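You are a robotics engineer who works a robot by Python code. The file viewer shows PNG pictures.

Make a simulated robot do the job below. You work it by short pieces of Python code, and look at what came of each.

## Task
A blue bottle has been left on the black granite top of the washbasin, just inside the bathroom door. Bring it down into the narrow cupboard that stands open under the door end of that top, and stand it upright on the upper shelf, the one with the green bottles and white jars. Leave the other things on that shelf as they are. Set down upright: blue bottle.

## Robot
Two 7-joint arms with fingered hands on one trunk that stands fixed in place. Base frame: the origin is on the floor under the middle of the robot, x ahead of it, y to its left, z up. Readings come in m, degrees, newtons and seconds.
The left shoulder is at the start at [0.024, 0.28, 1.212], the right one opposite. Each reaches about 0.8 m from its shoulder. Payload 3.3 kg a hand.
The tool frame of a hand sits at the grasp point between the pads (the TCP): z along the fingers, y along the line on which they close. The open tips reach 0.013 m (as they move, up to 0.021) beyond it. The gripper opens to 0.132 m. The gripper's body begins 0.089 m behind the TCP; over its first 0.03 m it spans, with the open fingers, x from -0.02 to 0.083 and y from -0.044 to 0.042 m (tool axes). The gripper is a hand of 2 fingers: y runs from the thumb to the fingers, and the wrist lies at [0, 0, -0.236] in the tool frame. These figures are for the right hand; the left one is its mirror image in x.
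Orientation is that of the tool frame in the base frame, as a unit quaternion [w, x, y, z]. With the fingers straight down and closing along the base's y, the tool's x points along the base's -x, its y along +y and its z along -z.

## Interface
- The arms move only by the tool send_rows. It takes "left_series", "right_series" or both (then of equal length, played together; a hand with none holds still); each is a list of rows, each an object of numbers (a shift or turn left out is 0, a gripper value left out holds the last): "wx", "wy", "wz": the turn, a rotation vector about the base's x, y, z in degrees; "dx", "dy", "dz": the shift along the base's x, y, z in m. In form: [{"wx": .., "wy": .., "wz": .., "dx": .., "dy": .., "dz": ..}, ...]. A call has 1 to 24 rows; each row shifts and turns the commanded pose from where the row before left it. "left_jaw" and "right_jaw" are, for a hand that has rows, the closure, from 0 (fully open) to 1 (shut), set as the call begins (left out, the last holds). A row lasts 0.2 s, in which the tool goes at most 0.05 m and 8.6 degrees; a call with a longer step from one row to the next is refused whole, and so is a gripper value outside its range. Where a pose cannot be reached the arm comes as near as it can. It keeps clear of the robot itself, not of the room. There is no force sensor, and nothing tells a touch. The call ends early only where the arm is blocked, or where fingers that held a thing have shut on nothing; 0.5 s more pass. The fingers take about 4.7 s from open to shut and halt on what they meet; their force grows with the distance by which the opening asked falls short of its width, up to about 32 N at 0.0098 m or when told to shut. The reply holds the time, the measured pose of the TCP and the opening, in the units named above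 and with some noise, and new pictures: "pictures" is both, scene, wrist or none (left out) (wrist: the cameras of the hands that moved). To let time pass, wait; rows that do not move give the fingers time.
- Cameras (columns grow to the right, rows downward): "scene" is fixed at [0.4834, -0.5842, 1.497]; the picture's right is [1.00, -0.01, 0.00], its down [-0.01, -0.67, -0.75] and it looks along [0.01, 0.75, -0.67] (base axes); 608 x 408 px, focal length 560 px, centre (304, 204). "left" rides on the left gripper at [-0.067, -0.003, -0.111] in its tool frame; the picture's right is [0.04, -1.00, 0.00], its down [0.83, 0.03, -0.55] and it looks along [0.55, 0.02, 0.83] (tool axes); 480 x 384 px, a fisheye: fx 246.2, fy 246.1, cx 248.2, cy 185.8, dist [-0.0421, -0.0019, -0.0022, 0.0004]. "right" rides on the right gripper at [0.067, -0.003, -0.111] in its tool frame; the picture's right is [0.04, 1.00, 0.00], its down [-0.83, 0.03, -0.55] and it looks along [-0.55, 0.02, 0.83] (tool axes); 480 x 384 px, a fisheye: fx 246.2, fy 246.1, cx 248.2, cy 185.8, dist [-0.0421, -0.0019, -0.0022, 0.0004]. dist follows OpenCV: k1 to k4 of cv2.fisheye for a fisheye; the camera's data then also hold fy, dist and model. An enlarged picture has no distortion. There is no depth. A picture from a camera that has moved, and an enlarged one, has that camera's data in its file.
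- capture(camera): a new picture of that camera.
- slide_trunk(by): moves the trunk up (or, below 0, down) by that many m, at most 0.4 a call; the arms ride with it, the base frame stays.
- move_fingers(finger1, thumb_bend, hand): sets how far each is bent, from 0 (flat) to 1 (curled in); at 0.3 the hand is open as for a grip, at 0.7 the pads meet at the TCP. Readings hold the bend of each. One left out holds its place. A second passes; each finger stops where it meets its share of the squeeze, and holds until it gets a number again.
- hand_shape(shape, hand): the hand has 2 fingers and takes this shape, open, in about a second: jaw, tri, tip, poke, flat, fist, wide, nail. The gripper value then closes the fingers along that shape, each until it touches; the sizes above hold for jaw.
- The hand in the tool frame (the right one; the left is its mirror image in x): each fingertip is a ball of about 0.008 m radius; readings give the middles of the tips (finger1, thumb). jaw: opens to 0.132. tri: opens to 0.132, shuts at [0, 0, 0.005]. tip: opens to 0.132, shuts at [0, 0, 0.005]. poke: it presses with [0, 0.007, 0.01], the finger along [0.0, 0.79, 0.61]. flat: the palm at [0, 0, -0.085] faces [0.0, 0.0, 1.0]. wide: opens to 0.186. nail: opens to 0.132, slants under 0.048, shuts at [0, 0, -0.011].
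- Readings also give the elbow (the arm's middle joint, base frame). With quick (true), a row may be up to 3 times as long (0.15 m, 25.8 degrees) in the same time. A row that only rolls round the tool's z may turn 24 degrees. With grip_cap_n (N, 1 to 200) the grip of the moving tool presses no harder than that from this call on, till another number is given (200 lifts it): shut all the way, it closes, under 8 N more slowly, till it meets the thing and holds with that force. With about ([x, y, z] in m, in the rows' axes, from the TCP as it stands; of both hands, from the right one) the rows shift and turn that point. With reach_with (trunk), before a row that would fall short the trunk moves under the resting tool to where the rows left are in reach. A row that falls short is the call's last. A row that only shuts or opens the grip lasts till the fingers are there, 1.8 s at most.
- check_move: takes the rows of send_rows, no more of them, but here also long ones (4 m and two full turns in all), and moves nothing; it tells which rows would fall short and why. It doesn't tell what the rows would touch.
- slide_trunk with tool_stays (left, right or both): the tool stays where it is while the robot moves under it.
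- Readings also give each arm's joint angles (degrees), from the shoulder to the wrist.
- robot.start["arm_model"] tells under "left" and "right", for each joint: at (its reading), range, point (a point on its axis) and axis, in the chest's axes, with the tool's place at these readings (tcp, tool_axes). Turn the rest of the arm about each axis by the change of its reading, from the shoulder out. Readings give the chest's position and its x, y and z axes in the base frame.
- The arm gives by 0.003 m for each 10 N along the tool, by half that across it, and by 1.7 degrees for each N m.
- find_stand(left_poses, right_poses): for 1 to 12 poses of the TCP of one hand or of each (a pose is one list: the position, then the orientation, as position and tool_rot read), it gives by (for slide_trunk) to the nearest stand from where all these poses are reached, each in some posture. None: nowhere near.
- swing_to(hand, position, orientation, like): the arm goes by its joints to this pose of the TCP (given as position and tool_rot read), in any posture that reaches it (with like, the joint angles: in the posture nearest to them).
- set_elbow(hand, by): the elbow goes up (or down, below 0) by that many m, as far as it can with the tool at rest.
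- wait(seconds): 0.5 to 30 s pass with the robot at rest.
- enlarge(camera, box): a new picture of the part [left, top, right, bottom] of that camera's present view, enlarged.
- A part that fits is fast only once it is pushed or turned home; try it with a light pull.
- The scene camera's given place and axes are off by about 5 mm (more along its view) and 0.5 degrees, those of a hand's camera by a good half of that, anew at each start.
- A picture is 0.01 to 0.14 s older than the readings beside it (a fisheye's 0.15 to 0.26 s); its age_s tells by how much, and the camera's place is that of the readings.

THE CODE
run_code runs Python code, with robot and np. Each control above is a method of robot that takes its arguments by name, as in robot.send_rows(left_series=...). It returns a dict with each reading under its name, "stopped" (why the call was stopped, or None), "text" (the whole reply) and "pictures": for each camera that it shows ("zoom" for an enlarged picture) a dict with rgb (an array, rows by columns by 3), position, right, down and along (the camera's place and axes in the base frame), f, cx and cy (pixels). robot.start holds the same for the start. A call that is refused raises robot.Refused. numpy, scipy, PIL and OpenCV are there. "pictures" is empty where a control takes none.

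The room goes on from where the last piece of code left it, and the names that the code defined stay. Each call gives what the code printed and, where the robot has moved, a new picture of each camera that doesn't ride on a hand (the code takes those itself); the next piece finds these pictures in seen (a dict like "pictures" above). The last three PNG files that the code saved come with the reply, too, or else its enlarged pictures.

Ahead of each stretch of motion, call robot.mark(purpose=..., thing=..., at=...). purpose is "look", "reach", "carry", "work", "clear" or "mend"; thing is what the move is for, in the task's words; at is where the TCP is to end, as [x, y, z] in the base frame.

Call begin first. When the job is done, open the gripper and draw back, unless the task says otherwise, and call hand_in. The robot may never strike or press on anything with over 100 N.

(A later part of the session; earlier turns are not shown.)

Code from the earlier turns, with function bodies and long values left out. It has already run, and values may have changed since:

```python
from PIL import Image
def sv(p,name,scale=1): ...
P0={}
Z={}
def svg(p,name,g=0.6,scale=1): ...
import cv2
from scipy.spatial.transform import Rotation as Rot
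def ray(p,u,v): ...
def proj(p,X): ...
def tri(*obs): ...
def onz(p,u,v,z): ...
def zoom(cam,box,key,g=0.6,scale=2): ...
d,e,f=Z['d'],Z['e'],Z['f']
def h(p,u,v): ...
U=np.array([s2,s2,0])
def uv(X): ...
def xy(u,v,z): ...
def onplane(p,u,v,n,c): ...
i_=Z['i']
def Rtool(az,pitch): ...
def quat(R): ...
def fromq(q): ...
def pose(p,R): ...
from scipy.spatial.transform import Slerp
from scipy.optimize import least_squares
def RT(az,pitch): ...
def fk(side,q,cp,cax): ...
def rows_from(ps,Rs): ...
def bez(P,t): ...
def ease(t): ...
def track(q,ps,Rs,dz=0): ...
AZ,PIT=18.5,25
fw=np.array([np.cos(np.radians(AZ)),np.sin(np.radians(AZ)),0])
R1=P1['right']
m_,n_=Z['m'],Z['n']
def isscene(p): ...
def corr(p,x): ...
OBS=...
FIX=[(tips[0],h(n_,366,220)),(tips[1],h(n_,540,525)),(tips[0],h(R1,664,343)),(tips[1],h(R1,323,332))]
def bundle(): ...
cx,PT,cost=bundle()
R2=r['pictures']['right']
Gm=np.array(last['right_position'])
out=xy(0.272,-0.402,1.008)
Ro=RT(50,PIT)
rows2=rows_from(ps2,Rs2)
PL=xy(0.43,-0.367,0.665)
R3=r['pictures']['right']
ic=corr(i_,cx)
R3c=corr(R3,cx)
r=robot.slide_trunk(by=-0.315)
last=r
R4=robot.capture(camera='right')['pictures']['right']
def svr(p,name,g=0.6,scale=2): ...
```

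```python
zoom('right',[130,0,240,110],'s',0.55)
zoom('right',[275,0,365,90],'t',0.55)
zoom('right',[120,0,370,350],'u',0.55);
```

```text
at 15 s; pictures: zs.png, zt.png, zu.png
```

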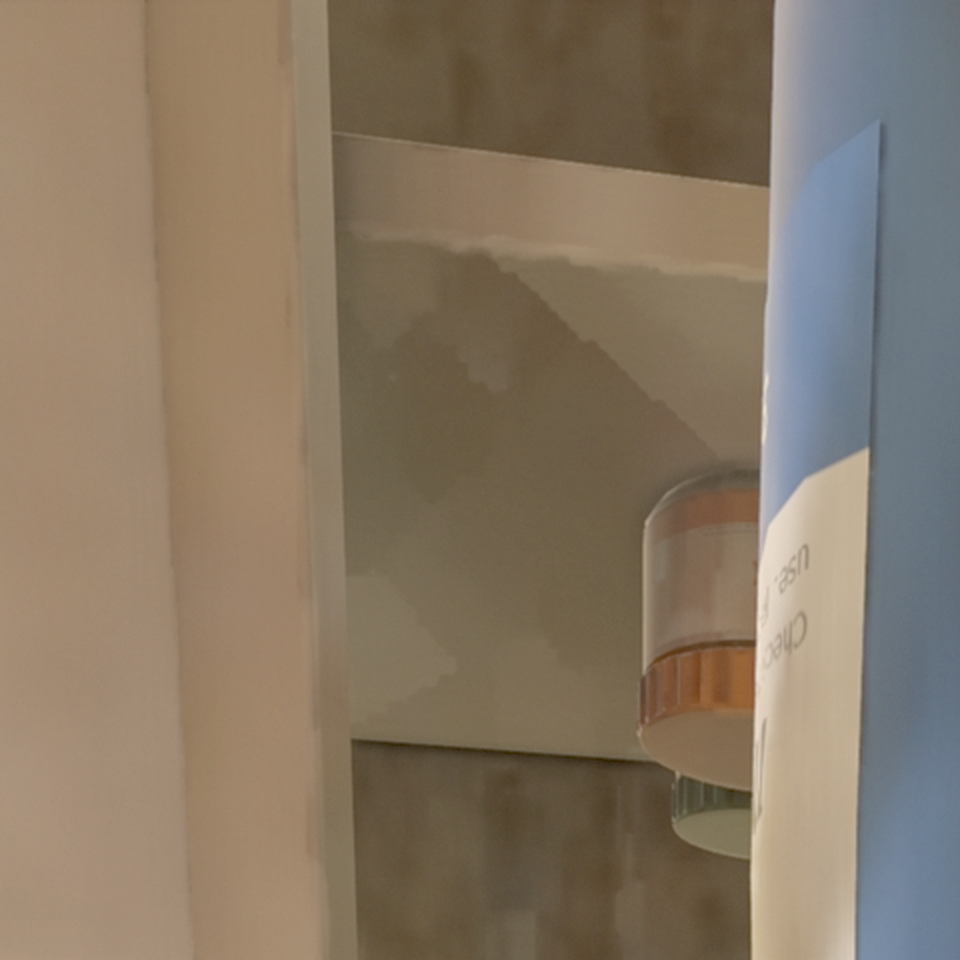

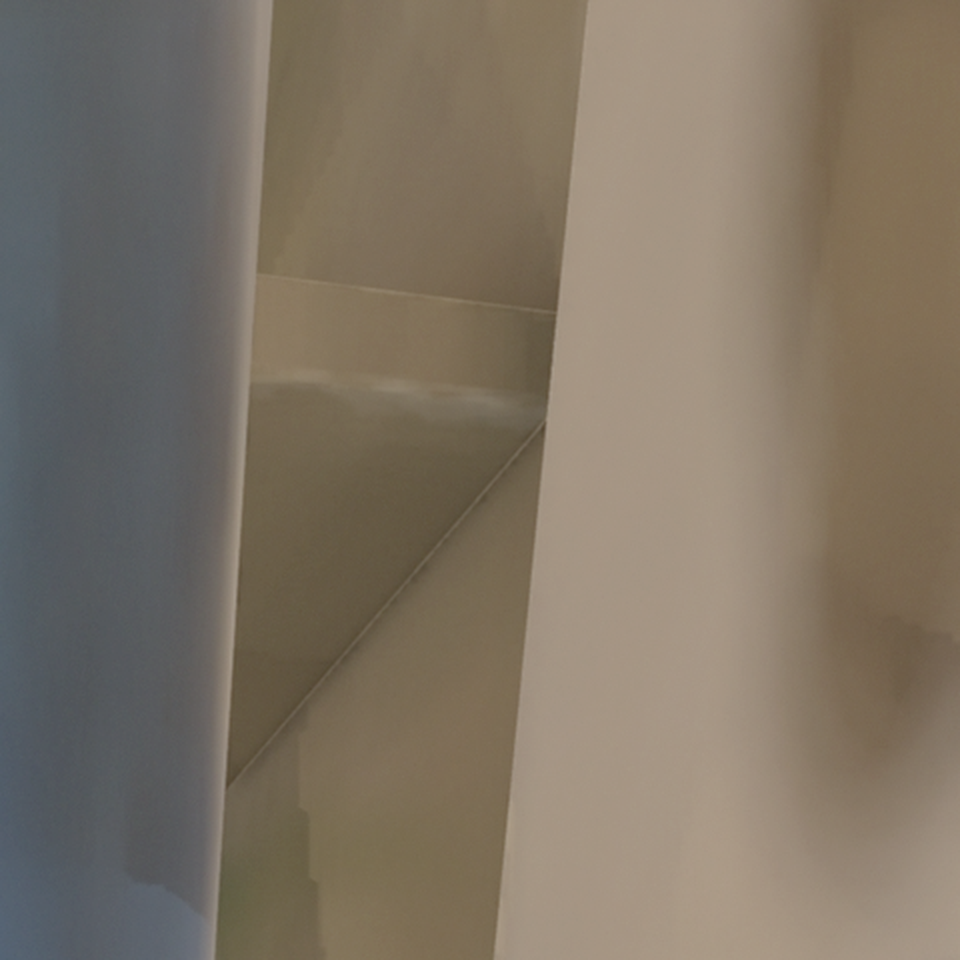

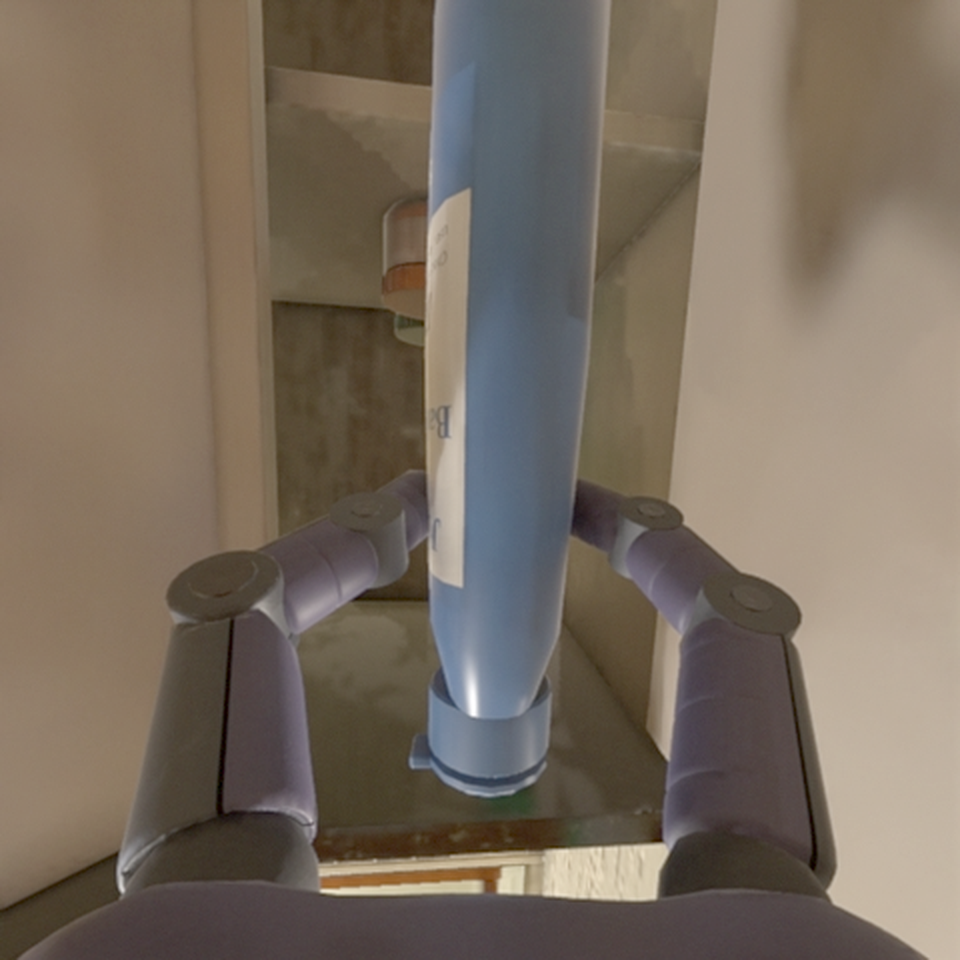

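```python
s_,t_,u_=Z['s'],Z['t'],Z['u']
OBS['cc_top'].append(h(R3,753,96)); OBS['ci_top'].append(h(R3,270,54))
OBS['shelfFL'].append(h(t_,556,410))
cx,PT,cost=bundle();print(cx,cost)
for n,X in PT.items(): print(n,uv(X))
C=lambda p:corr(p,cx)
def lineplane(p,a,b):
    o,d1=ray(*h(C(p),*a));_,d2=ray(*h(C(p),*b));n=np.cross(d1,d2);n/=np.linalg.norm(n);return n,n@o
pl=lineplane(e,(455,286),(140,544))
print('shelf top edge',[uv(onplane(*h(C(p),u,v),*pl)) for p,u,v in [(s_,360,234),(s_,760,276),(t_,260,374),(t_,540,405)]])
pl=lineplane(e,(448,277),(137,528))
print('shelf bottom edge',[uv(onplane(*h(C(p),u,v),*pl)) for p,u,v in [(s_,335,132),(s_,765,186),(t_,260,274),(t_,553,313)]])
pl=lineplane(d,(667,549),(893,355))
print('shelf left edge',[uv(onplane(*h(C(p),u,v),*pl)) for p,u,v in [(t_,545,423),(t_,228,790)]])
for zs in [0.54,0.545]:
    print('jar base',[uv(onz(*h(C(s_),u,v),zs)) for u,v in [(750,470),(700,476),(660,500)]],'back',uv(onz(*h(C(s_),500,751),zs)))
print('lid from e',[uv(onz(*h(C(e),u,v),0.585)) for u,v in [(371,611),(305,615),(440,603),(375,553),(365,670)]])
print('lid edge s',[uv(onplane(*h(C(s_),u,v),U,0.452)) for u,v in [(750,712)]])
print('right post',[uv(onplane(*h(C(s_),u,v),U,0.378)) for u,v in [(330,30),(352,800)]])
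print('door hinge edge',[uv(onplane(*h(C(t_),u,v),*lineplane(d,(641,180),(647,800)))) for u,v in [(587,10),(497,940)]])
print('free shelf seen to',[uv(onz(*h(C(d),u,v),0.545)) for u,v in [(893,355),(960,402),(1028,450)]])
```

```text
[ 0.0004  0.0016  0.0054 -0.0035  0.008   0.0004 -0.0005  0.0009 -0.0016
  0.0056 -0.0052 -0.0009] 16.68962504221557
cap [ 0.3719 -0.5045  1.0762]
lTL [ 0.3414 -0.4984  1.0139]
lBL [ 0.3392 -0.498   0.9297]
bBL [ 0.3395 -0.4981  0.907 ]
tabL [ 0.3547 -0.5214  1.0763]
cc_top [ 0.3483 -0.2601  0.8721]
cc_bot [ 0.3483 -0.2585  0.8528]
ci_top [ 0.3432 -0.5089  0.8767]
shelfFL [ 0.3901 -0.2872  0.5204]
doorI [ 0.1531 -0.3012  0.8235]
doorO [ 0.1516 -0.2848  0.8427]
jar [ 0.4903 -0.4227  0.5673]
shelf top edge [array([ 0.3965, -0.5033,  0.5153]), array([ 0.3962, -0.4294,  0.5146]), array([ 0.395 , -0.3381,  0.516 ]), array([ 0.3946, -0.2862,  0.5159])]
shelf bottom edge [array([ 0.3933, -0.5061,  0.5013]), array([ 0.3938, -0.4286,  0.5009]), array([ 0.3941, -0.3395,  0.501 ]), array([ 0.3943, -0.2856,  0.5012])]
shelf left edge [array([ 0.3961, -0.2842,  0.5177]), array([ 0.5762, -0.2834,  0.5143])]
jar base [array([ 0.4134, -0.4316,  0.54  ]), array([ 0.4175, -0.4423,  0.54  ]), array([ 0.4284, -0.4519,  0.54  ])] back [ 0.6061 -0.5296  0.54  ]
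jar base [array([ 0.4039, -0.4311,  0.545 ]), array([ 0.4078, -0.4414,  0.545 ]), array([ 0.4183, -0.4507,  0.545 ])] back [ 0.5899 -0.5257  0.545 ]
lid from e [array([ 0.4811, -0.4208,  0.585 ]), array([ 0.4593, -0.448 ,  0.585 ]), array([ 0.502 , -0.3913,  0.585 ]), array([ 0.4546, -0.4003,  0.585 ]), array([ 0.5088, -0.4434,  0.585 ])]
lid edge s [array([ 0.452 , -0.4327,  0.5742])]
right post [array([ 0.378 , -0.5011,  0.4971]), array([ 0.378 , -0.5012,  0.6208])]
door hinge edge [array([ 0.3594, -0.3027,  0.4856]), array([ 0.3611, -0.3023,  0.6174])]
free shelf seen to [array([ 0.5457, -0.2981,  0.545 ]), array([ 0.5466, -0.3422,  0.545 ]), array([ 0.5473, -0.3855,  0.545 ])]
at 15 s; pictures: none, as the robot has not moved
```

```python
def toolpt(p,rd,u,v,x):
    R=fromq(rd['right_tool_rot']);pc=np.array(rd['right_position']);n=R.apply([1,0,0])
    return R.inv().apply(onplane(*h(C(p),u,v),n,n@pc+x)-pc)
print('knuckles held',[toolpt(R4,last,u,v,0.01) for u,v in [(197,430),(783,447)]])
rd1=dict(right_tool_rot=[0.531,-0.135,0.832,0.086],right_position=[0.5325,-0.121,1.0259])
print('knuckles gap .081',[toolpt(R1,rd1,u,v,0.01) for u,v in [(146,450),(826,465)]])
Rp=RT(61,PIT); fp=np.array([np.cos(np.radians(61)),np.sin(np.radians(61)),0])
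PL=xy(0.445,-0.363,0.635)
cmd_p=out+[0,0,-0.315]
above=PL+[0,0,0.02]
n=12
ts=[ease(i/n) for i in range(n+1)]
sl3=Slerp([0,1],Rot.concatenate([Ro,Rp]))
ps3=[bez([cmd_p,cmd_p+0.05*U+[0,0,-0.015],above-0.07*fp+[0,0,0.012],above],t) for t in ts];Rs3=[sl3(min(1,1.3*t)) for t in ts]
rows3=rows_from(ps3,Rs3)
print(robot.check_move(right_series=rows3+[dict(dz=-0.025)])['text'])
T=None
for p,R in zip(ps3,Rs3): print(uv(p),'Lknuckle',uv(p+R.apply([0,0.064,-0.03])),'Rkn',uv(p+R.apply([0,-0.064,-0.03])),'wrist',uv(p+R.apply([0,0,-0.236])))
```

```text
knuckles held [array([ 0.01  , -0.0574, -0.0542]), array([ 0.01  ,  0.0552, -0.0535])]
knuckles gap .081 [array([ 0.01  , -0.0681, -0.06  ]), array([ 0.01  ,  0.0654, -0.0578])]
every row is in reach
right fingertips at the last pose, as now bent (base frame): [[0.551, 0.071, 0.629], [0.589, 0.049, 0.629]]
[ 0.272 -0.402  0.693] Lknuckle [ 0.2393 -0.3406  0.7057] Rkn [ 0.2505 -0.4681  0.7057] wrist [ 0.0589 -0.4206  0.7927]
[ 0.2798 -0.4018  0.6907] Lknuckle [ 0.2463 -0.3409  0.7034] Rkn [ 0.2591 -0.4682  0.7034] wrist [ 0.067  -0.4232  0.7905]
[ 0.2903 -0.4012  0.6877] Lknuckle [ 0.2558 -0.3408  0.7004] Rkn [ 0.2708 -0.4679  0.7004] wrist [ 0.0779 -0.4262  0.7875]
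[ 0.3032 -0.3997  0.6843] Lknuckle [ 0.2675 -0.3401  0.697 ] Rkn [ 0.2851 -0.4669  0.697 ] wrist [ 0.0914 -0.4291  0.7841]
[ 0.3181 -0.3973  0.6806] Lknuckle [ 0.281  -0.3385  0.6933] Rkn [ 0.3015 -0.4649  0.6933] wrist [ 0.107  -0.4317  0.7803]
[ 0.3345 -0.394   0.6767] Lknuckle [ 0.296  -0.3361  0.6894] Rkn [ 0.3196 -0.4619  0.6894] wrist [ 0.1243 -0.4336  0.7765]
[ 0.352  -0.3897  0.6729] Lknuckle [ 0.312  -0.3329  0.6856] Rkn [ 0.3389 -0.458   0.6856] wrist [ 0.1429 -0.4348  0.7726]
[ 0.3701 -0.3849  0.6691] Lknuckle [ 0.3286 -0.3291  0.6818] Rkn [ 0.3587 -0.4535  0.6818] wrist [ 0.1622 -0.4353  0.7688]
[ 0.3881 -0.3797  0.6655] Lknuckle [ 0.3452 -0.325   0.6782] Rkn [ 0.3785 -0.4486  0.6782] wrist [ 0.1815 -0.4353  0.7653]
[ 0.4054 -0.3746  0.6622] Lknuckle [ 0.3616 -0.3206  0.6749] Rkn [ 0.3969 -0.4437  0.6749] wrist [ 0.1998 -0.4336  0.762 ]
[ 0.4212 -0.37    0.6593] Lknuckle [ 0.3774 -0.3159  0.672 ] Rkn [ 0.4127 -0.439   0.672 ] wrist [ 0.2156 -0.4289  0.759 ]
[ 0.4347 -0.366   0.6568] Lknuckle [ 0.3909 -0.312   0.6695] Rkn [ 0.4262 -0.435   0.6695] wrist [ 0.2291 -0.4249  0.7566]
[ 0.445 -0.363  0.655] Lknuckle [ 0.4012 -0.309   0.6677] Rkn [ 0.4365 -0.432   0.6677] wrist [ 0.2394 -0.422   0.7547]
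at 15 s; pictures: scene
```

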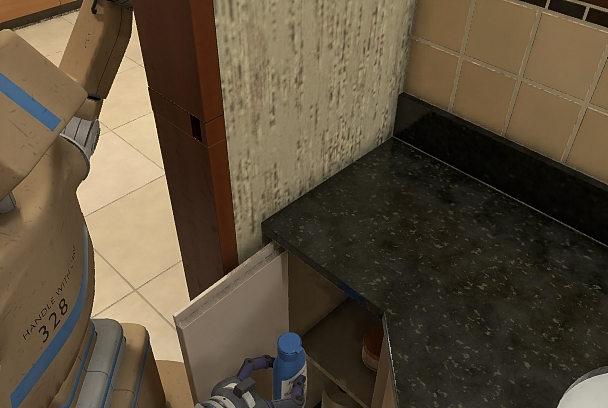

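```python
PL=xy(0.445,-0.360,0.635)
above=PL+[0,0,0.028]
ps3=[bez([cmd_p,cmd_p+0.05*U+[0,0,-0.008],above-0.07*fp+[0,0,0.014],above],t) for t in ts]
rows3=rows_from(ps3,Rs3)
robot.mark(purpose='carry',thing='blue bottle',at=[float(x) for x in PL])
r=robot.send_rows(right_series=rows3,pictures='wrist');print(r['text']);last=r
print(uv(r['right_position']),uv(above))
R5=r['pictures']['right'];svg(R5,'r5.png',0.6,2)
zoom('right',[90,0,420,130],'v',0.55)
zoom('scene',[250,280,400,408],'w');
```

```text
t: 18.1
left_position: [0.3404, 0.3239, 0.8388]
left_tool_rot: [-0.089, 0.0, 0.996, 0.001]
left_finger_gap: 0.132
left_shape: jaw
left_bend: [0.3, 0.3]
left_fingertips: [[0.0003, 0.0745, 0.004], [-0.0003, -0.0749, 0.0055]]
left_joint angles: [170.2, 29.1, -138.7, 104.2, -83.9, 60.0, -131.8]
left_elbow: [0.1792, 0.4042, 1.1289]
right_position: [0.5675, 0.0583, 0.6643]
right_tool_rot: [0.463, -0.429, 0.726, 0.274]
right_finger_gap: 0.0317
right_shape: jaw
right_bend: [0.61, 0.62]
right_fingertips: [[-0.0001, 0.0233, 0.0034], [-0.0005, -0.0196, 0.004]]
right_joint angles: [77.2, 20.1, -73.0, 86.2, -28.2, -12.1, -21.1]
right_elbow: [0.3248, -0.3537, 0.7829]
right joints allow a turn about the tool's z of: [240.0, -190.0]
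trunk travel left (down, up): [-0.179, 0.582]
chest position: [0.0487, 0.0012, 0.8961]
chest axes: [[0.9768, -0.0002, -0.2144], [0.0001, 1.0, -0.0009], [0.2144, 0.0008, 0.9768]]
[ 0.4425 -0.3601  0.6643] [ 0.445 -0.36   0.663]
at 18 s; pictures: scene, r5.png, zv.png, zw.png
```

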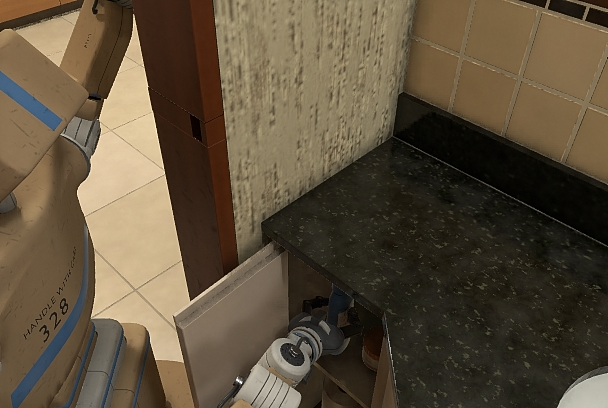

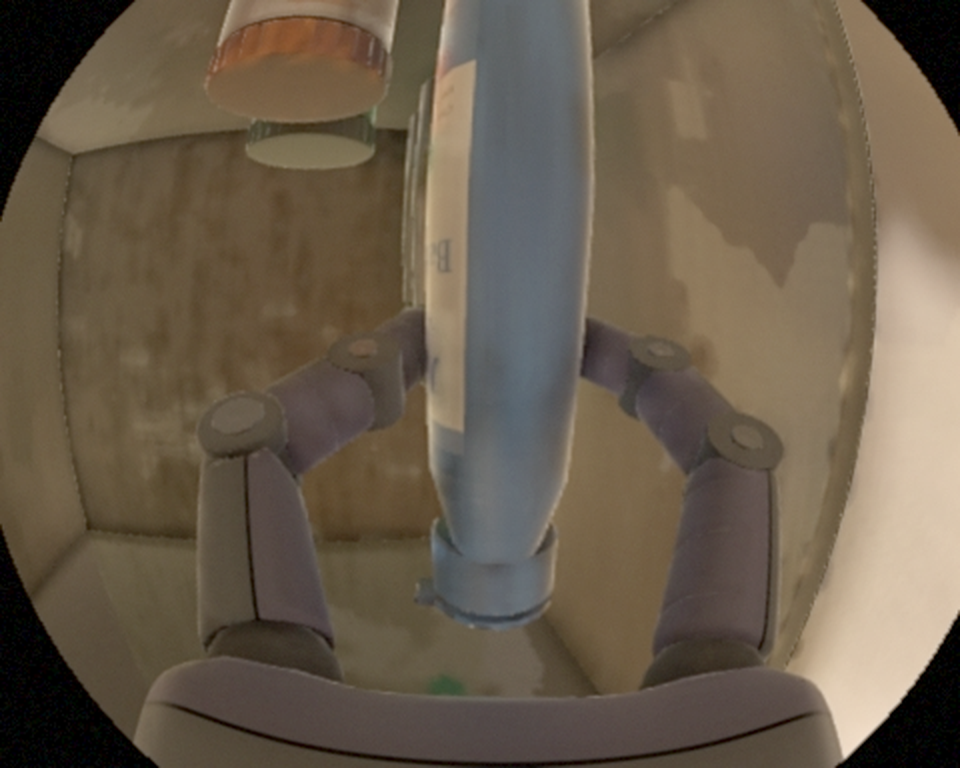

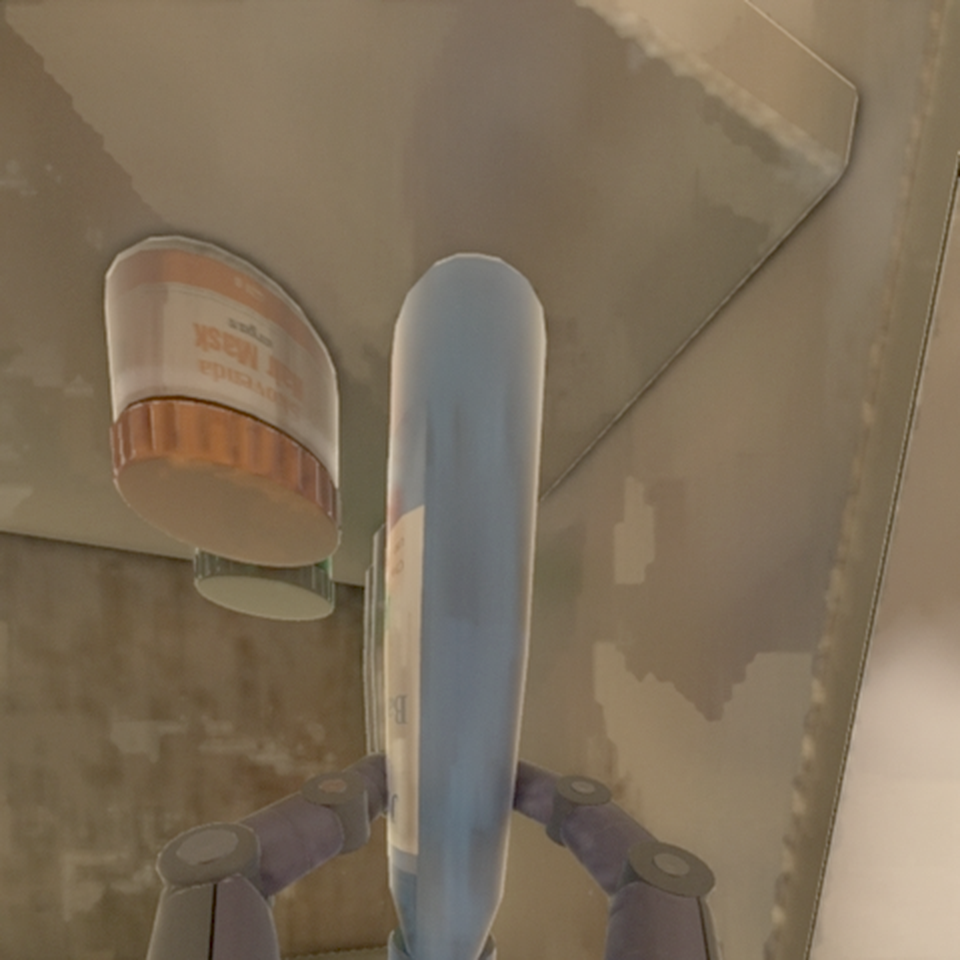

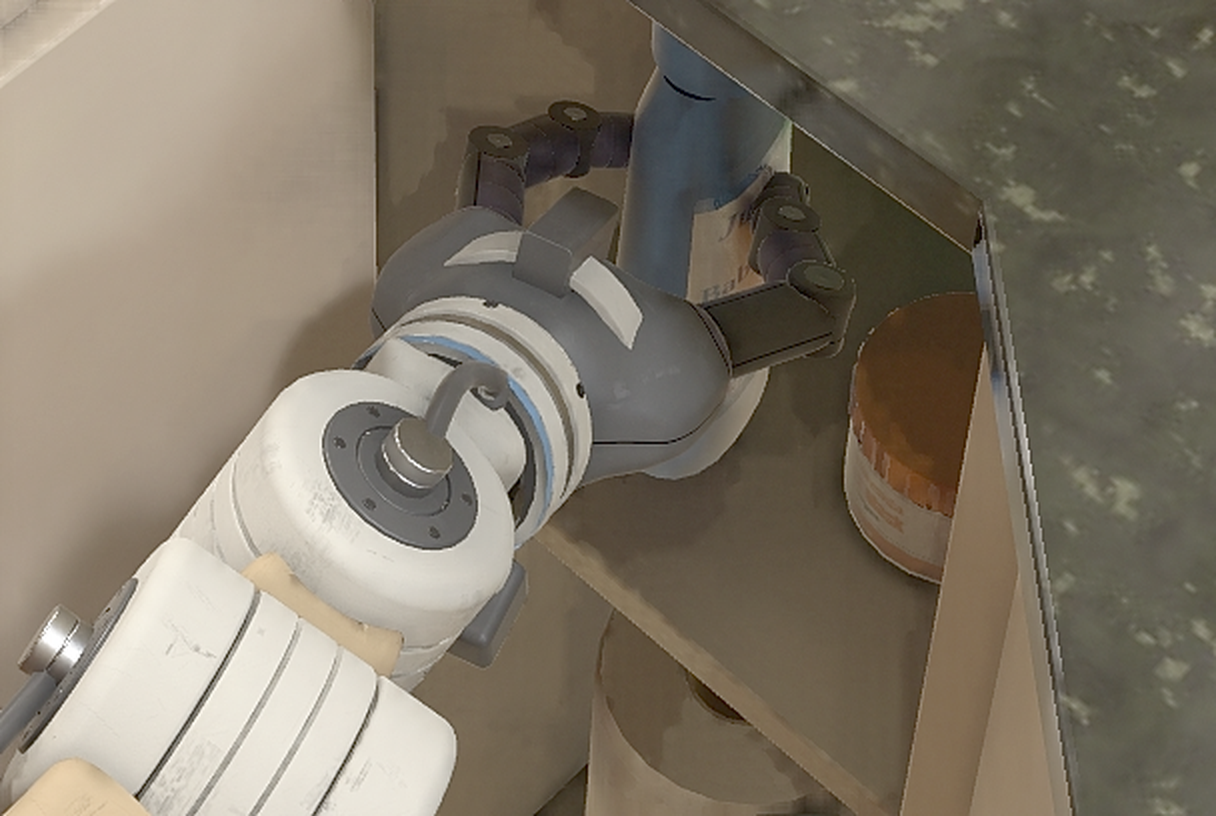

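```python
v_=Z['v']
zoom('right',[150,0,350,110],'x',0.55)
OBS['shelfFL']=[h(d,667,549),h(e,455,284),h(t_,556,410),h(v_,846,170)]
OBS['shelfFLb']=[h(e,448,277),h(t_,560,314),h(v_,857,94)]
cx,PT,cost=bundle();print(cx,cost)
for n,X in PT.items(): print(n,uv(X))
for nm,CC in [('corr',C),('raw',lambda p:p)]:
    def lp(p,a,b):
        o,d1=ray(*h(CC(p),*a));_,d2=ray(*h(CC(p),*b));n=np.cross(d1,d2);n/=np.linalg.norm(n);return n,n@o
    print(nm)
    print(' corner hand only',uv(tri(h(CC(e),455,284),h(CC(t_),556,410),h(CC(v_),846,170))[0]),uv(tri(h(CC(t_),556,410),h(CC(v_),846,170))[0]))
    print(' front edge e-v',[uv(onplane(*h(CC(v_),u,v),*lp(e,(455,286),(140,544)))) for u,v in [(600,6),(835,165)]])
    print(' bottom edge t-v',[uv(onplane(*h(CC(v_),u,v),*lp(t_,(260,274),(553,313)))) for u,v in [(746,0),(855,92)]])
    print(' left edge d-v',[uv(onplane(*h(CC(v_),u,v),*lp(d,(667,549),(893,355)))) for u,v in [(835,186),(545,497)]])
    print(' counter',tri(h(CC(e),133,874),h(CC(m_),414,90),h(CC(R3),270,54)))
    # bottle's near bottom edge
    pc=np.array(last['right_position'])
    nb=onz(*h(CC(m_),477,74),0.877); off=(nb-Gm)@fw; print(' near bottom offset',off)
    print(' bottle bottom now',uv(onplane(*h(CC(v_),470,254),fp,fp@pc+off)))
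    print(' jar base',[uv(onz(*h(CC(v_),u,v),0.517)) for u,v in [(110,265),(160,237),(240,255),(310,320),(336,370)]])
print((fromq(last['right_tool_rot'])*Rp.inv()).as_rotvec(degrees=True))
```

```text
[-0.0005  0.0053  0.0034  0.0026  0.0092  0.0027 -0.0015  0.001  -0.0029
  0.0098  0.0024  0.007 ] 36.476070267249135
cap [ 0.373  -0.5044  1.0754]
lTL [ 0.3424 -0.4979  1.0129]
lBL [ 0.3407 -0.497   0.9277]
bBL [ 0.3412 -0.497   0.9046]
tabL [ 0.3555 -0.5214  1.0756]
cc_top [ 0.3525 -0.2544  0.8682]
cc_bot [ 0.3531 -0.2536  0.8493]
ci_top [ 0.3449 -0.508   0.8737]
shelfFL [ 0.3989 -0.2792  0.5124]
doorI [ 0.1551 -0.2962  0.8188]
doorO [ 0.1536 -0.2797  0.8382]
jar [ 0.4983 -0.4175  0.5583]
shelfFLb [ 0.3996 -0.2789  0.4965]
corr
 corner hand only [ 0.3974 -0.2812  0.5142] [ 0.4027 -0.2751  0.5084]
 front edge e-v [array([ 0.396 , -0.3516,  0.5212]), array([ 0.3971, -0.287 ,  0.5182])]
 bottom edge t-v [array([ 0.4032, -0.3114,  0.4917]), array([ 0.4035, -0.2747,  0.4917])]
 left edge d-v [array([ 0.4014, -0.28  ,  0.5149]), array([ 0.5317, -0.2801,  0.5137])]
 counter (array([ 0.6026, -0.1152,  0.8738]), [0.0023, 0.0006, 0.0021])
 near bottom offset -0.0281571284219227
 bottle bottom now [ 0.4154 -0.3677  0.5446]
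 jar base [array([ 0.4768, -0.4564,  0.517 ]), array([ 0.4645, -0.4401,  0.517 ]), array([ 0.4618, -0.42  ,  0.517 ]), array([ 0.4735, -0.4016,  0.517 ]), array([ 0.4886, -0.3929,  0.517 ])]
raw
 corner hand only [ 0.3965 -0.2864  0.521 ] [ 0.4051 -0.2763  0.5115]
 front edge e-v [array([ 0.3976, -0.3514,  0.5252]), array([ 0.3968, -0.2918,  0.5257])]
 bottom edge t-v [array([ 0.4059, -0.3117,  0.495 ]), array([ 0.4064, -0.2756,  0.4948])]
 left edge d-v [array([ 0.4157, -0.2644,  0.499 ]), array([ 0.5634, -0.2637,  0.4978])]
 counter (array([ 0.6035, -0.1142,  0.8774]), [0.0011, 0.0008, 0.0008])
 near bottom offset -0.02200136126387408
 bottle bottom now [ 0.4212 -0.3654  0.5429]
 jar base [array([ 0.4822, -0.4556,  0.517 ]), array([ 0.4696, -0.439 ,  0.517 ]), array([ 0.4669, -0.4188,  0.517 ]), array([ 0.4788, -0.4002,  0.517 ]), array([ 0.4942, -0.3915,  0.517 ])]
[ 0.0819 -0.0064  0.1801]
at 18 s; pictures: zx.png
```

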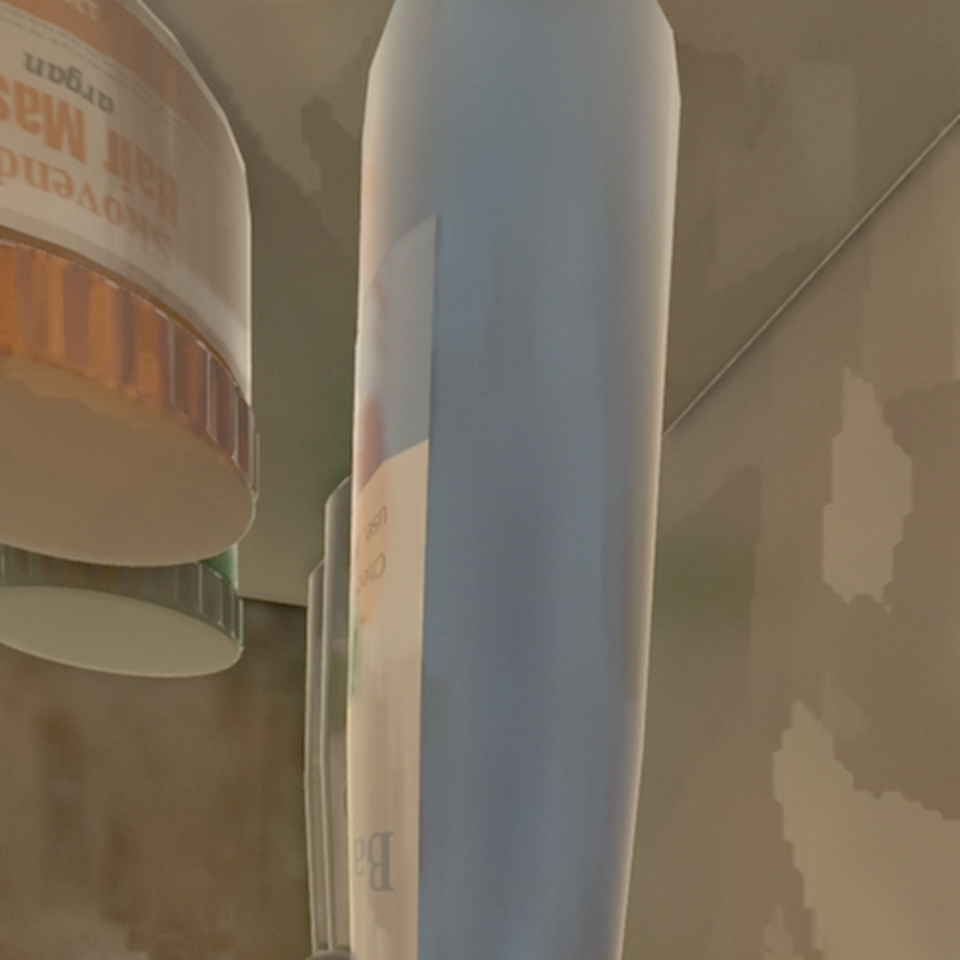

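```python
o_,p_,q_,w_,x_=Z['o'],Z['p'],Z['q'],Z['w'],Z['x']
cams=[P0['right'],R1,R2,R3,R4,R5]
def idx(p):
    if isscene(p): return -1
    return int(np.argmin([np.linalg.norm(np.array(p['position'])-c_['position']) for c_ in cams]))
for nm in 'abefikmstuvx': print(nm,idx(Z[nm]),Z[nm]['position']-cams[idx(Z[nm])]['position'],Z[nm]['along']-cams[idx(Z[nm])]['along'])
def Bof(p): return np.stack([p['right'],p['down'],p['along']],1)
# points riding with the hand, in nominal camera frame
RID={
'lTL':[(2,h(o_,706,367)),(3,h(p_,574,362)),(4,h(q_,614,703)),(5,h(w_,694,214)),(4,h(u_,463,587)),(5,h(v_,418,853))],
'cap':[(2,h(o_,846,96)),(3,h(p_,619,122)),(4,h(q_,648,543))],
'kn1':[(2,h(o_,755,478)),(3,h(p_,672,430)),(4,h(q_,681,777)),(5,h(w_,822,277))],
'kn2':[(2,h(o_,562,179)),(3,h(p_,393,264)),(4,h(q_,484,622)),(5,h(w_,498,139))],
'kn3':[(2,h(o_,688,225)),(3,h(p_,493,264)),(4,h(q_,555,608)),(5,h(w_,575,113))],
}
def bundle2():
    names=list(OBS); X0=np.array([tri(*OBS[n])[0] for n in names]); rn=list(RID)
    Y0=[]
    for n in rn:
        k_,ob=RID[n][0]; X=onz(*ob,1.077 if n=='cap' else 1.015); Y0.append(Bof(cams[k_]).T@(X-cams[k_]['position']))
    Y0=np.array(Y0)
    nP=12+36
    def pe(k_,x,X=None,p=None):
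        e_=x[12+6*k_:18+6*k_];R=Rot.from_rotvec(e_[3:]);c0=np.array(cams[k_]['position'])
        if X is not None: return c0+e_[:3]+R.apply(X-c0)
        q=dict(p);q['position']=c0+e_[:3]+R.apply(p['position']-c0)
        for a_ in['right','down','along']: q[a_]=R.apply(p[a_])
        return q
    def cam(p,x):
        q=corr(p,x);k_=idx(p)
        return q if k_<0 else pe(k_,x,p=q)
    def res(x):
        out=[x[:3]/[.004,.004,.007],x[3:6]/np.radians(.4),x[6:9]/.0025,x[9:12]/np.radians(.3),(x[12:48].reshape(6,6)/([.0012]*3+[np.radians(.3)]*3)).ravel()]
        for i,n in enumerate(names):
            X=x[nP+3*i:nP+3+3*i]
            for p,u,v in OBS[n]:
                o,dd=ray(cam(p,x),u,v); out.append(np.cross(X-o,dd)/np.hypot(0.0007,np.linalg.norm(X-o)*0.0015))
        for X,(p,u,v) in FIX:
            o,dd=ray(cam(p,x),u,v); out.append(np.cross(pe(1,x,X=X)-o,dd)/0.0012)
        b=nP+3*len(names)
        for i,n in enumerate(rn):
            Y=x[b+3*i:b+3*i+3]; out.append((Y-Y0[i])/0.03)
            for k_,(p,u,v) in RID[n]:
                X=pe(k_,x,X=cams[k_]['position']+Bof(cams[k_])@Y)
                o,dd=ray(cam(p,x),u,v); out.append(np.cross(X-o,dd)/0.0008)
        return np.concatenate(out)
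    s=least_squares(res,np.r_[np.zeros(nP),X0.ravel(),Y0.ravel()],max_nfev=6)
    sd=np.sqrt(np.diag(np.linalg.inv(s.jac.T@s.jac)))
    print(s.cost,s.x[:12]);print(s.x[12:48].reshape(6,6))
    for i,n in enumerate(names): print(n,uv(s.x[nP+3*i:nP+3+3*i]),sd[nP+3*i+2].round(4))
    zc=s.x[nP+3*names.index('ci_top')+2]
    print('tcp at grasp',pe(2,s.x,X=Gm),'now',uv(pe(5,s.x,X=pc)),'bottom z now',zc+pe(5,s.x,X=pc)[2]-pe(2,s.x,X=Gm)[2])
    return s
sB=bundle2()
```

```text
a 0 [0. 0. 0.] [0. 0. 0.]
b 0 [0. 0. 0.] [0. 0. 0.]
e 0 [0. 0. 0.] [0. 0. 0.]
f 0 [0. 0. 0.] [0. 0. 0.]
i 0 [0. 0. 0.] [0. 0. 0.]
k 0 [0. 0. 0.] [0. 0. 0.]
m 1 [0. 0. 0.] [0. 0. 0.]
s 4 [0. 0. 0.] [0. 0. 0.]
t 4 [0. 0. 0.] [0. 0. 0.]
u 4 [0. 0. 0.] [0. 0. 0.]
v 5 [0. 0. 0.] [0. 0. 0.]
x 5 [0. 0. 0.] [0. 0. 0.]
21.162152326884733 [ 0.0006  0.0046  0.0072  0.0012  0.0081 -0.0089 -0.0002  0.0006 -0.0015
  0.0024 -0.0009 -0.0019]
[[ 0.0004 -0.0008  0.0006  0.0024  0.0023  0.0009]
 [-0.      0.0009 -0.0004  0.0007  0.0027  0.0033]
 [ 0.0004 -0.0001  0.     -0.0009 -0.0004  0.0002]
 [-0.0005  0.0017  0.0003 -0.0001  0.0012  0.0022]
 [-0.0003 -0.0011  0.0004  0.0059 -0.0078 -0.0089]
 [-0.0001 -0.0005 -0.0004 -0.0057  0.0012  0.0021]]
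cap [ 0.3733 -0.5033  1.0767] 0.0018
lTL [ 0.3442 -0.4972  1.0134] 0.0014
lBL [ 0.3426 -0.4969  0.9284] 0.0018
bBL [ 0.3431 -0.497   0.9053] 0.0019
tabL [ 0.3571 -0.5201  1.0761] 0.0014
cc_top [ 0.3499 -0.2572  0.8719] 0.0026
cc_bot [ 0.3526 -0.2554  0.8493] 0.0044
ci_top [ 0.3467 -0.5073  0.8756] 0.002
shelfFL [ 0.3962 -0.2861  0.5199] 0.0032
doorI [ 0.156  -0.2992  0.8179] 0.0044
doorO [ 0.1544 -0.2826  0.8369] 0.0044
jar [ 0.4977 -0.4197  0.563 ] 0.0067
shelfFLb [ 0.3967 -0.2861  0.5049] 0.0035
tcp at grasp [ 0.6164 -0.095   0.9971] now [ 0.442  -0.3601  0.6632] bottom z now 0.5415770788453387
at 18 s; pictures: none, as the robot has not moved
```

```python
PL=above+0.005*U+[0,0,-0.023]
robot.mark(purpose='carry',thing='blue bottle',at=[float(x) for x in PL])
ps4=[above,above+0.003*U+[0,0,-0.006],above+0.005*U+[0,0,-0.013],above+0.005*U+[0,0,-0.018],above+0.005*U+[0,0,-0.021],PL]
r=robot.send_rows(right_series=rows_from(ps4,[Rp]*6),pictures='wrist');last=r;cmd_p=PL.copy()
def st(r): print(r['stopped'],uv(r['right_position']),uv(cmd_p),(fromq(r['right_tool_rot'])*Rp.inv()).as_rotvec(degrees=True),r['right_finger_gap'],r['right_fingertips'],r['chest position'])
st(r)
R6=r['pictures']['right']
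zoom('right',[90,0,420,130],'v2',0.55)
zoom('right',[150,0,350,110],'x2',0.55)
zoom('scene',[250,280,400,408],'w2');
```

```text
None [ 0.4464 -0.3608  0.6395] [ 0.45 -0.36  0.64] [ 0.0819 -0.0064  0.1801] 0.0317 [[-0.0001, 0.0233, 0.0034], [-0.0005, -0.0196, 0.004]] [0.0486, 0.001, 0.8961]
at 19 s; pictures: scene, zv2.png, zx2.png, zw2.png
```

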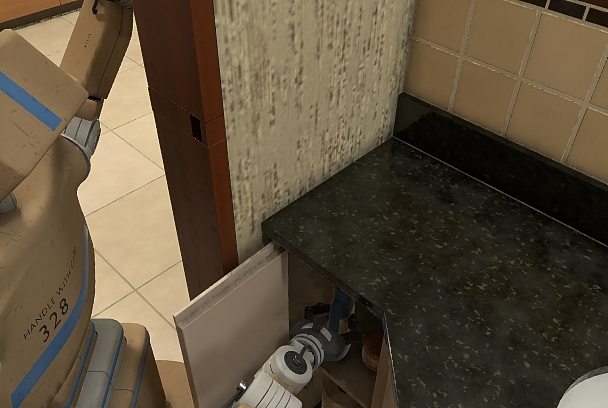

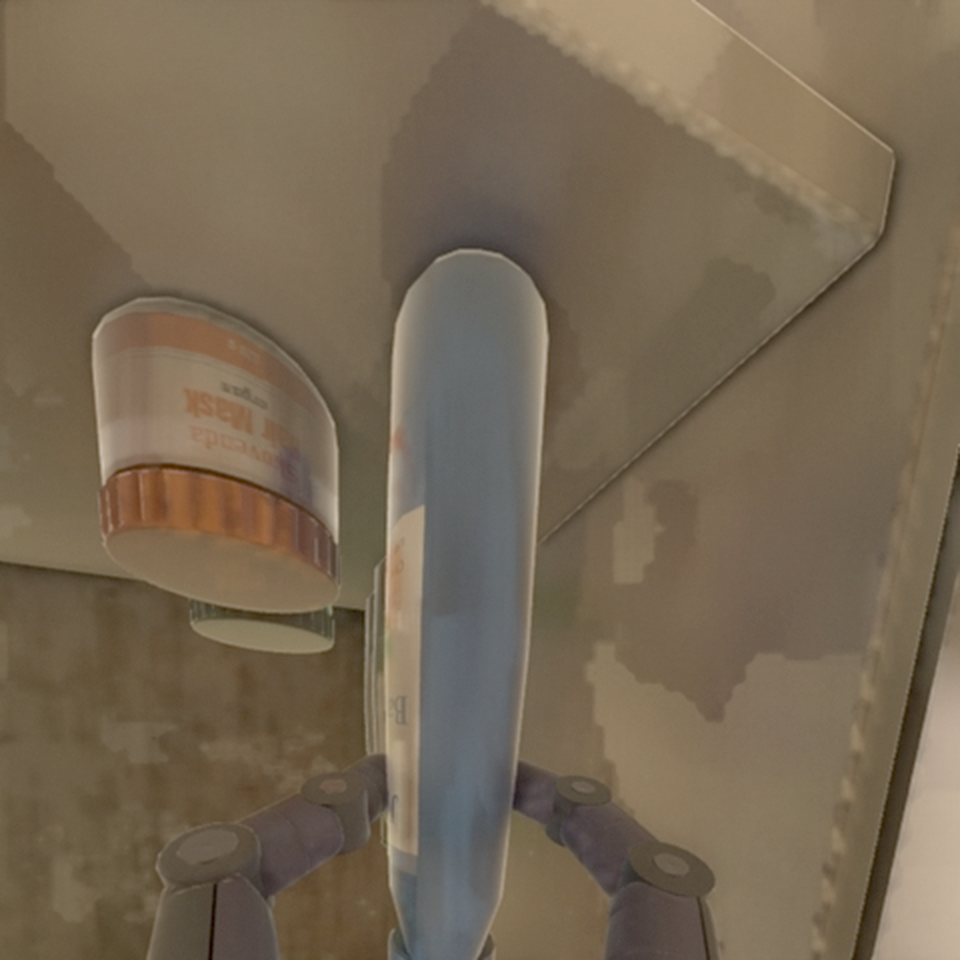

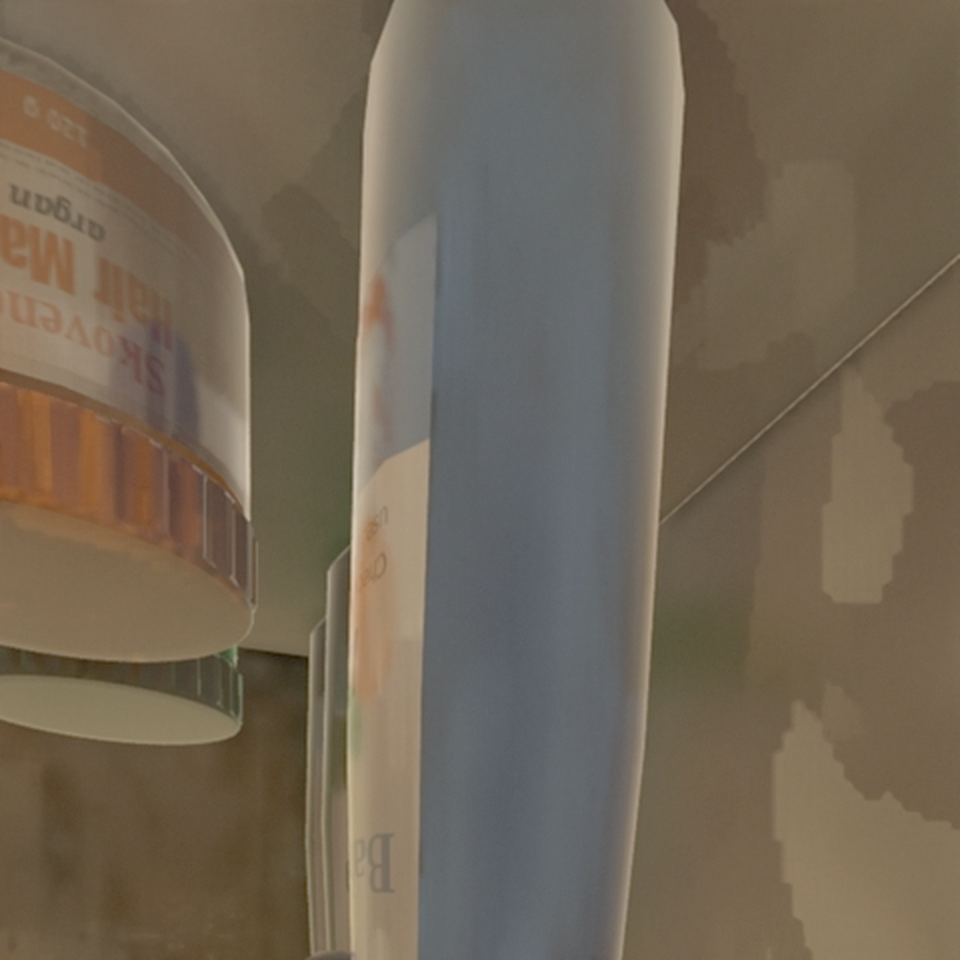

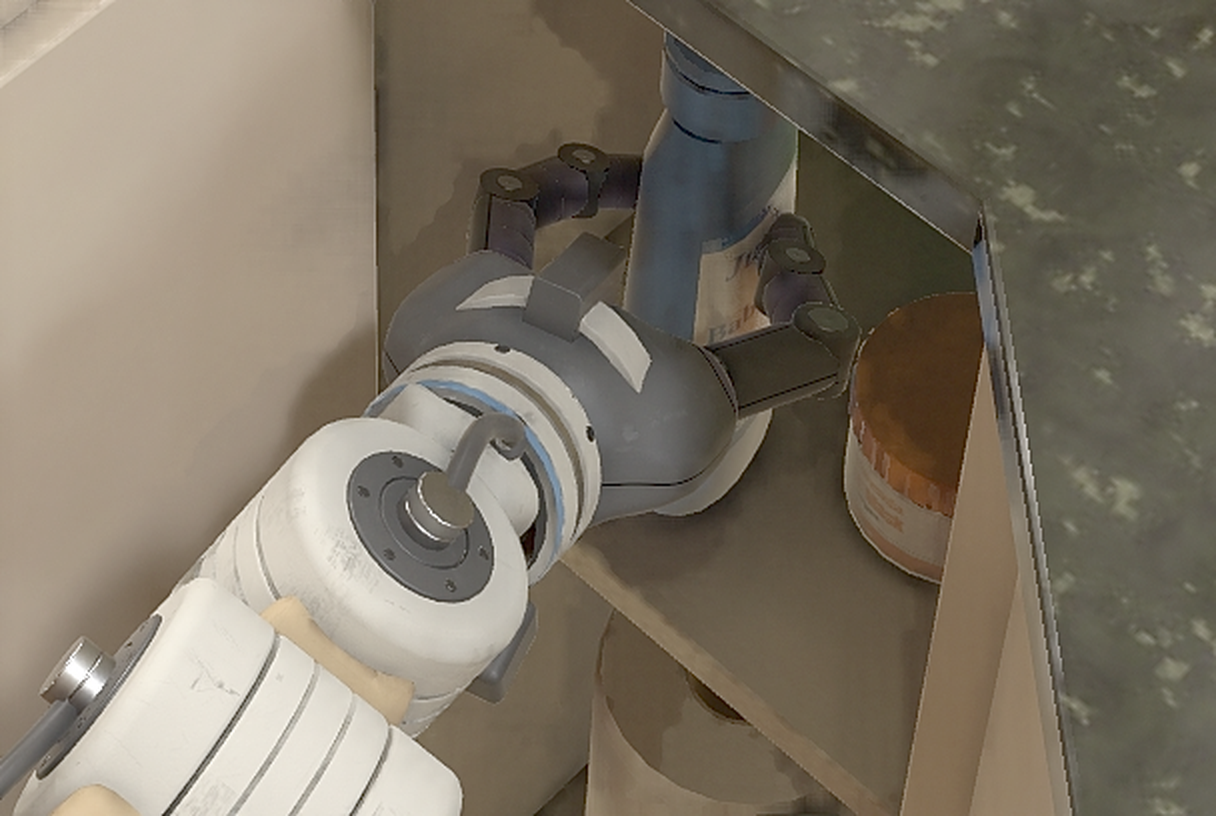

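```python
v2=Z['v2'];cx=sB.x[:12]
print(v_['position'],v2['position'],v_['along'],v2['along'],v_['f'])
for nm,a1,a2 in [('corner bottom',(857,94),(893,152)),('corner top',(846,170),(882,238)),('jar base',(160,237),(150,297)),('jar base 2',(107,272),(94,335))]:
    X,er=tri(h(C(v_),*a1),h(C(v2),*a2));print(nm,uv(X),er)
print('left edge',[uv(onplane(*h(C(v2),u,v),*lineplane(v_,(835,186),(545,497)))) for u,v in [(868,254),(542,541)]])
print('bottom edge',[uv(onplane(*h(C(v2),u,v),*lineplane(v_,(746,0),(855,92)))) for u,v in [(696,0),(891,150)]])
def crop(p,box,s=6,g=0.5):
    a_=(255*(p['rgb']/255.)**g).astype(np.uint8); im=Image.fromarray(a_).crop(box); return np.array(im.resize((im.width*s,im.height*s),Image.BICUBIC))
Image.fromarray(np.hstack([crop(v_,(170,90,300,190),5),crop(v2,(170,90,300,190),5)])).save('cmp.png')
Image.fromarray(np.hstack([crop(P,(195,0,310,330),2) for P in [R2,R3,R4,R5,R6]])).save('cmp2.png')
```

```text
[ 0.508  -0.0559  0.6516] [ 0.5108 -0.0512  0.6273] [0.4568 0.8766 0.1508] [0.4592 0.8757 0.1489] 199.1
corner bottom [ 0.4047 -0.2726  0.49  ] [0.0024, 0.0024]
corner top [ 0.3991 -0.2803  0.5144] [0.0023, 0.0023]
jar base [ 0.5078 -0.4522  0.4805] [0.0011, 0.0011]
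jar base 2 [ 0.5001 -0.4659  0.5023] [0.0013, 0.0013]
left edge [array([ 0.4026, -0.2748,  0.5094]), array([ 0.5618, -0.2678,  0.5006])]
bottom edge [array([ 0.5386, -0.215 ,  0.2493]), array([0.5835, 0.0138, 0.1708])]
at 19 s; pictures: cmp.png, cmp2.png
```

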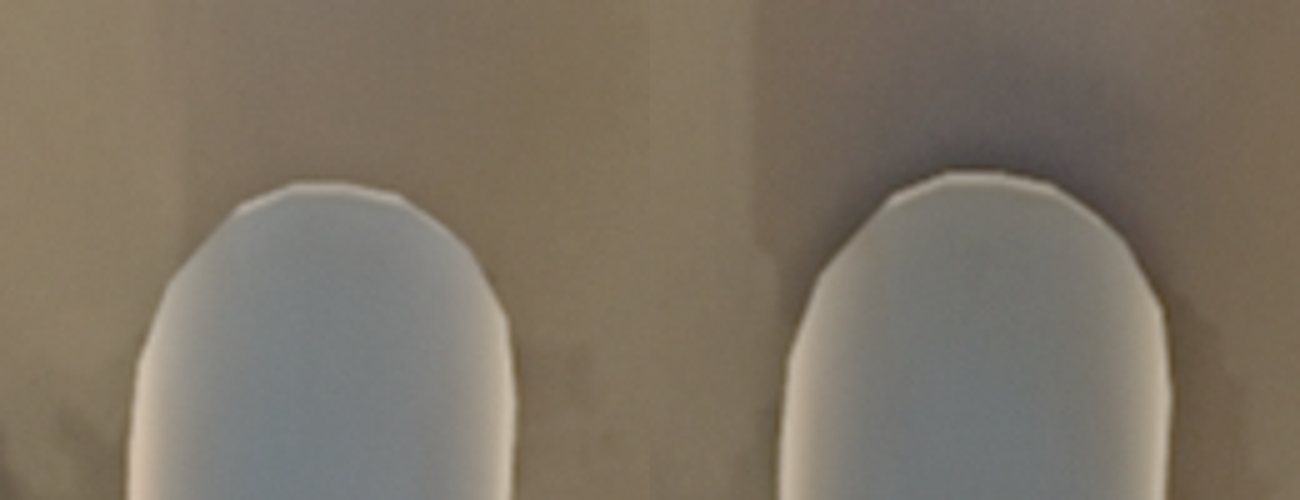

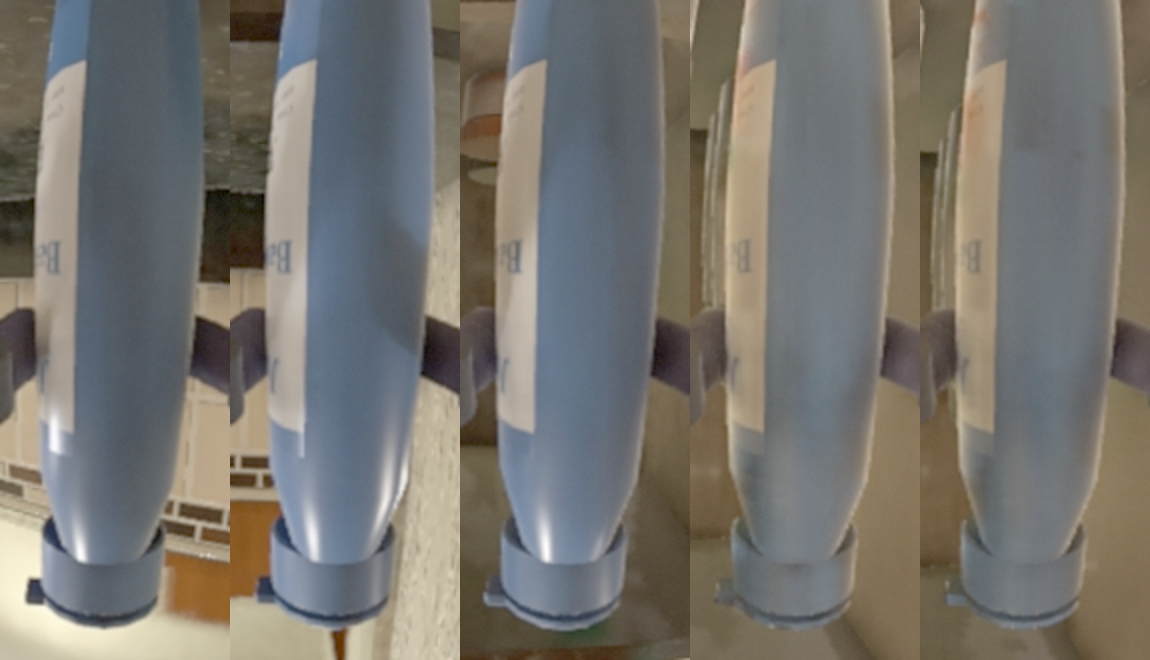

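```python
cmd_p=PL+[0,0,-0.002]
robot.mark(purpose='carry',thing='blue bottle',at=[float(x) for x in cmd_p])
r=robot.send_rows(right_series=[dict(dz=-0.002)],pictures='wrist');last=r;st(r)
R7=r['pictures']['right']
zoom('right',[90,0,420,130],'v3',0.55)
zoom('scene',[250,280,400,408],'w3')
Image.fromarray(np.vstack([np.hstack([crop(v2,(170,90,300,190),5),crop(Z['v3'],(170,90,300,190),5)]),np.hstack([crop(Z['w2'],(300,180,430,280),5),crop(Z['w3'],(300,180,430,280),5)])])).save('cmp.png')
def shift(p1,p2,box):
    g1,g2=[cv2.cvtColor(p['rgb'],cv2.COLOR_RGB2GRAY).astype(np.float32)[box[1]:box[3],box[0]:box[2]] for p in (p1,p2)]
    try: return cv2.findTransformECC(g1,g2,np.eye(2,3,dtype=np.float32),cv2.MOTION_TRANSLATION)[1][:,2]
    except Exception as ex: return None
print('scene: bottle neck',shift(Z['w2'],Z['w3'],(326,48,366,80)),'knuckle',shift(Z['w2'],Z['w3'],(230,70,300,120)),'wrist',shift(Z['w2'],Z['w3'],(170,220,250,300)))
print('hand cam: base',shift(v2,Z['v3'],(190,112,285,170)),'jar',shift(v2,Z['v3'],(40,140,175,310)))
```

```text
None [ 0.4478 -0.3598  0.6394] [ 0.45  -0.36   0.638] [ 0.0819 -0.0064  0.1801] 0.0317 [[-0.0001, 0.0233, 0.0034], [-0.0005, -0.0196, 0.004]] [0.0486, 0.001, 0.8961]
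scene: bottle neck [-0.1045  1.3735] knuckle [-0.044  1.07 ] wrist [-0.1327  1.5278]
hand cam: base [ 0.009  -0.9691] jar [0.167  5.0454]
at 20 s; pictures: scene, zv3.png, zw3.png, cmp.png
```

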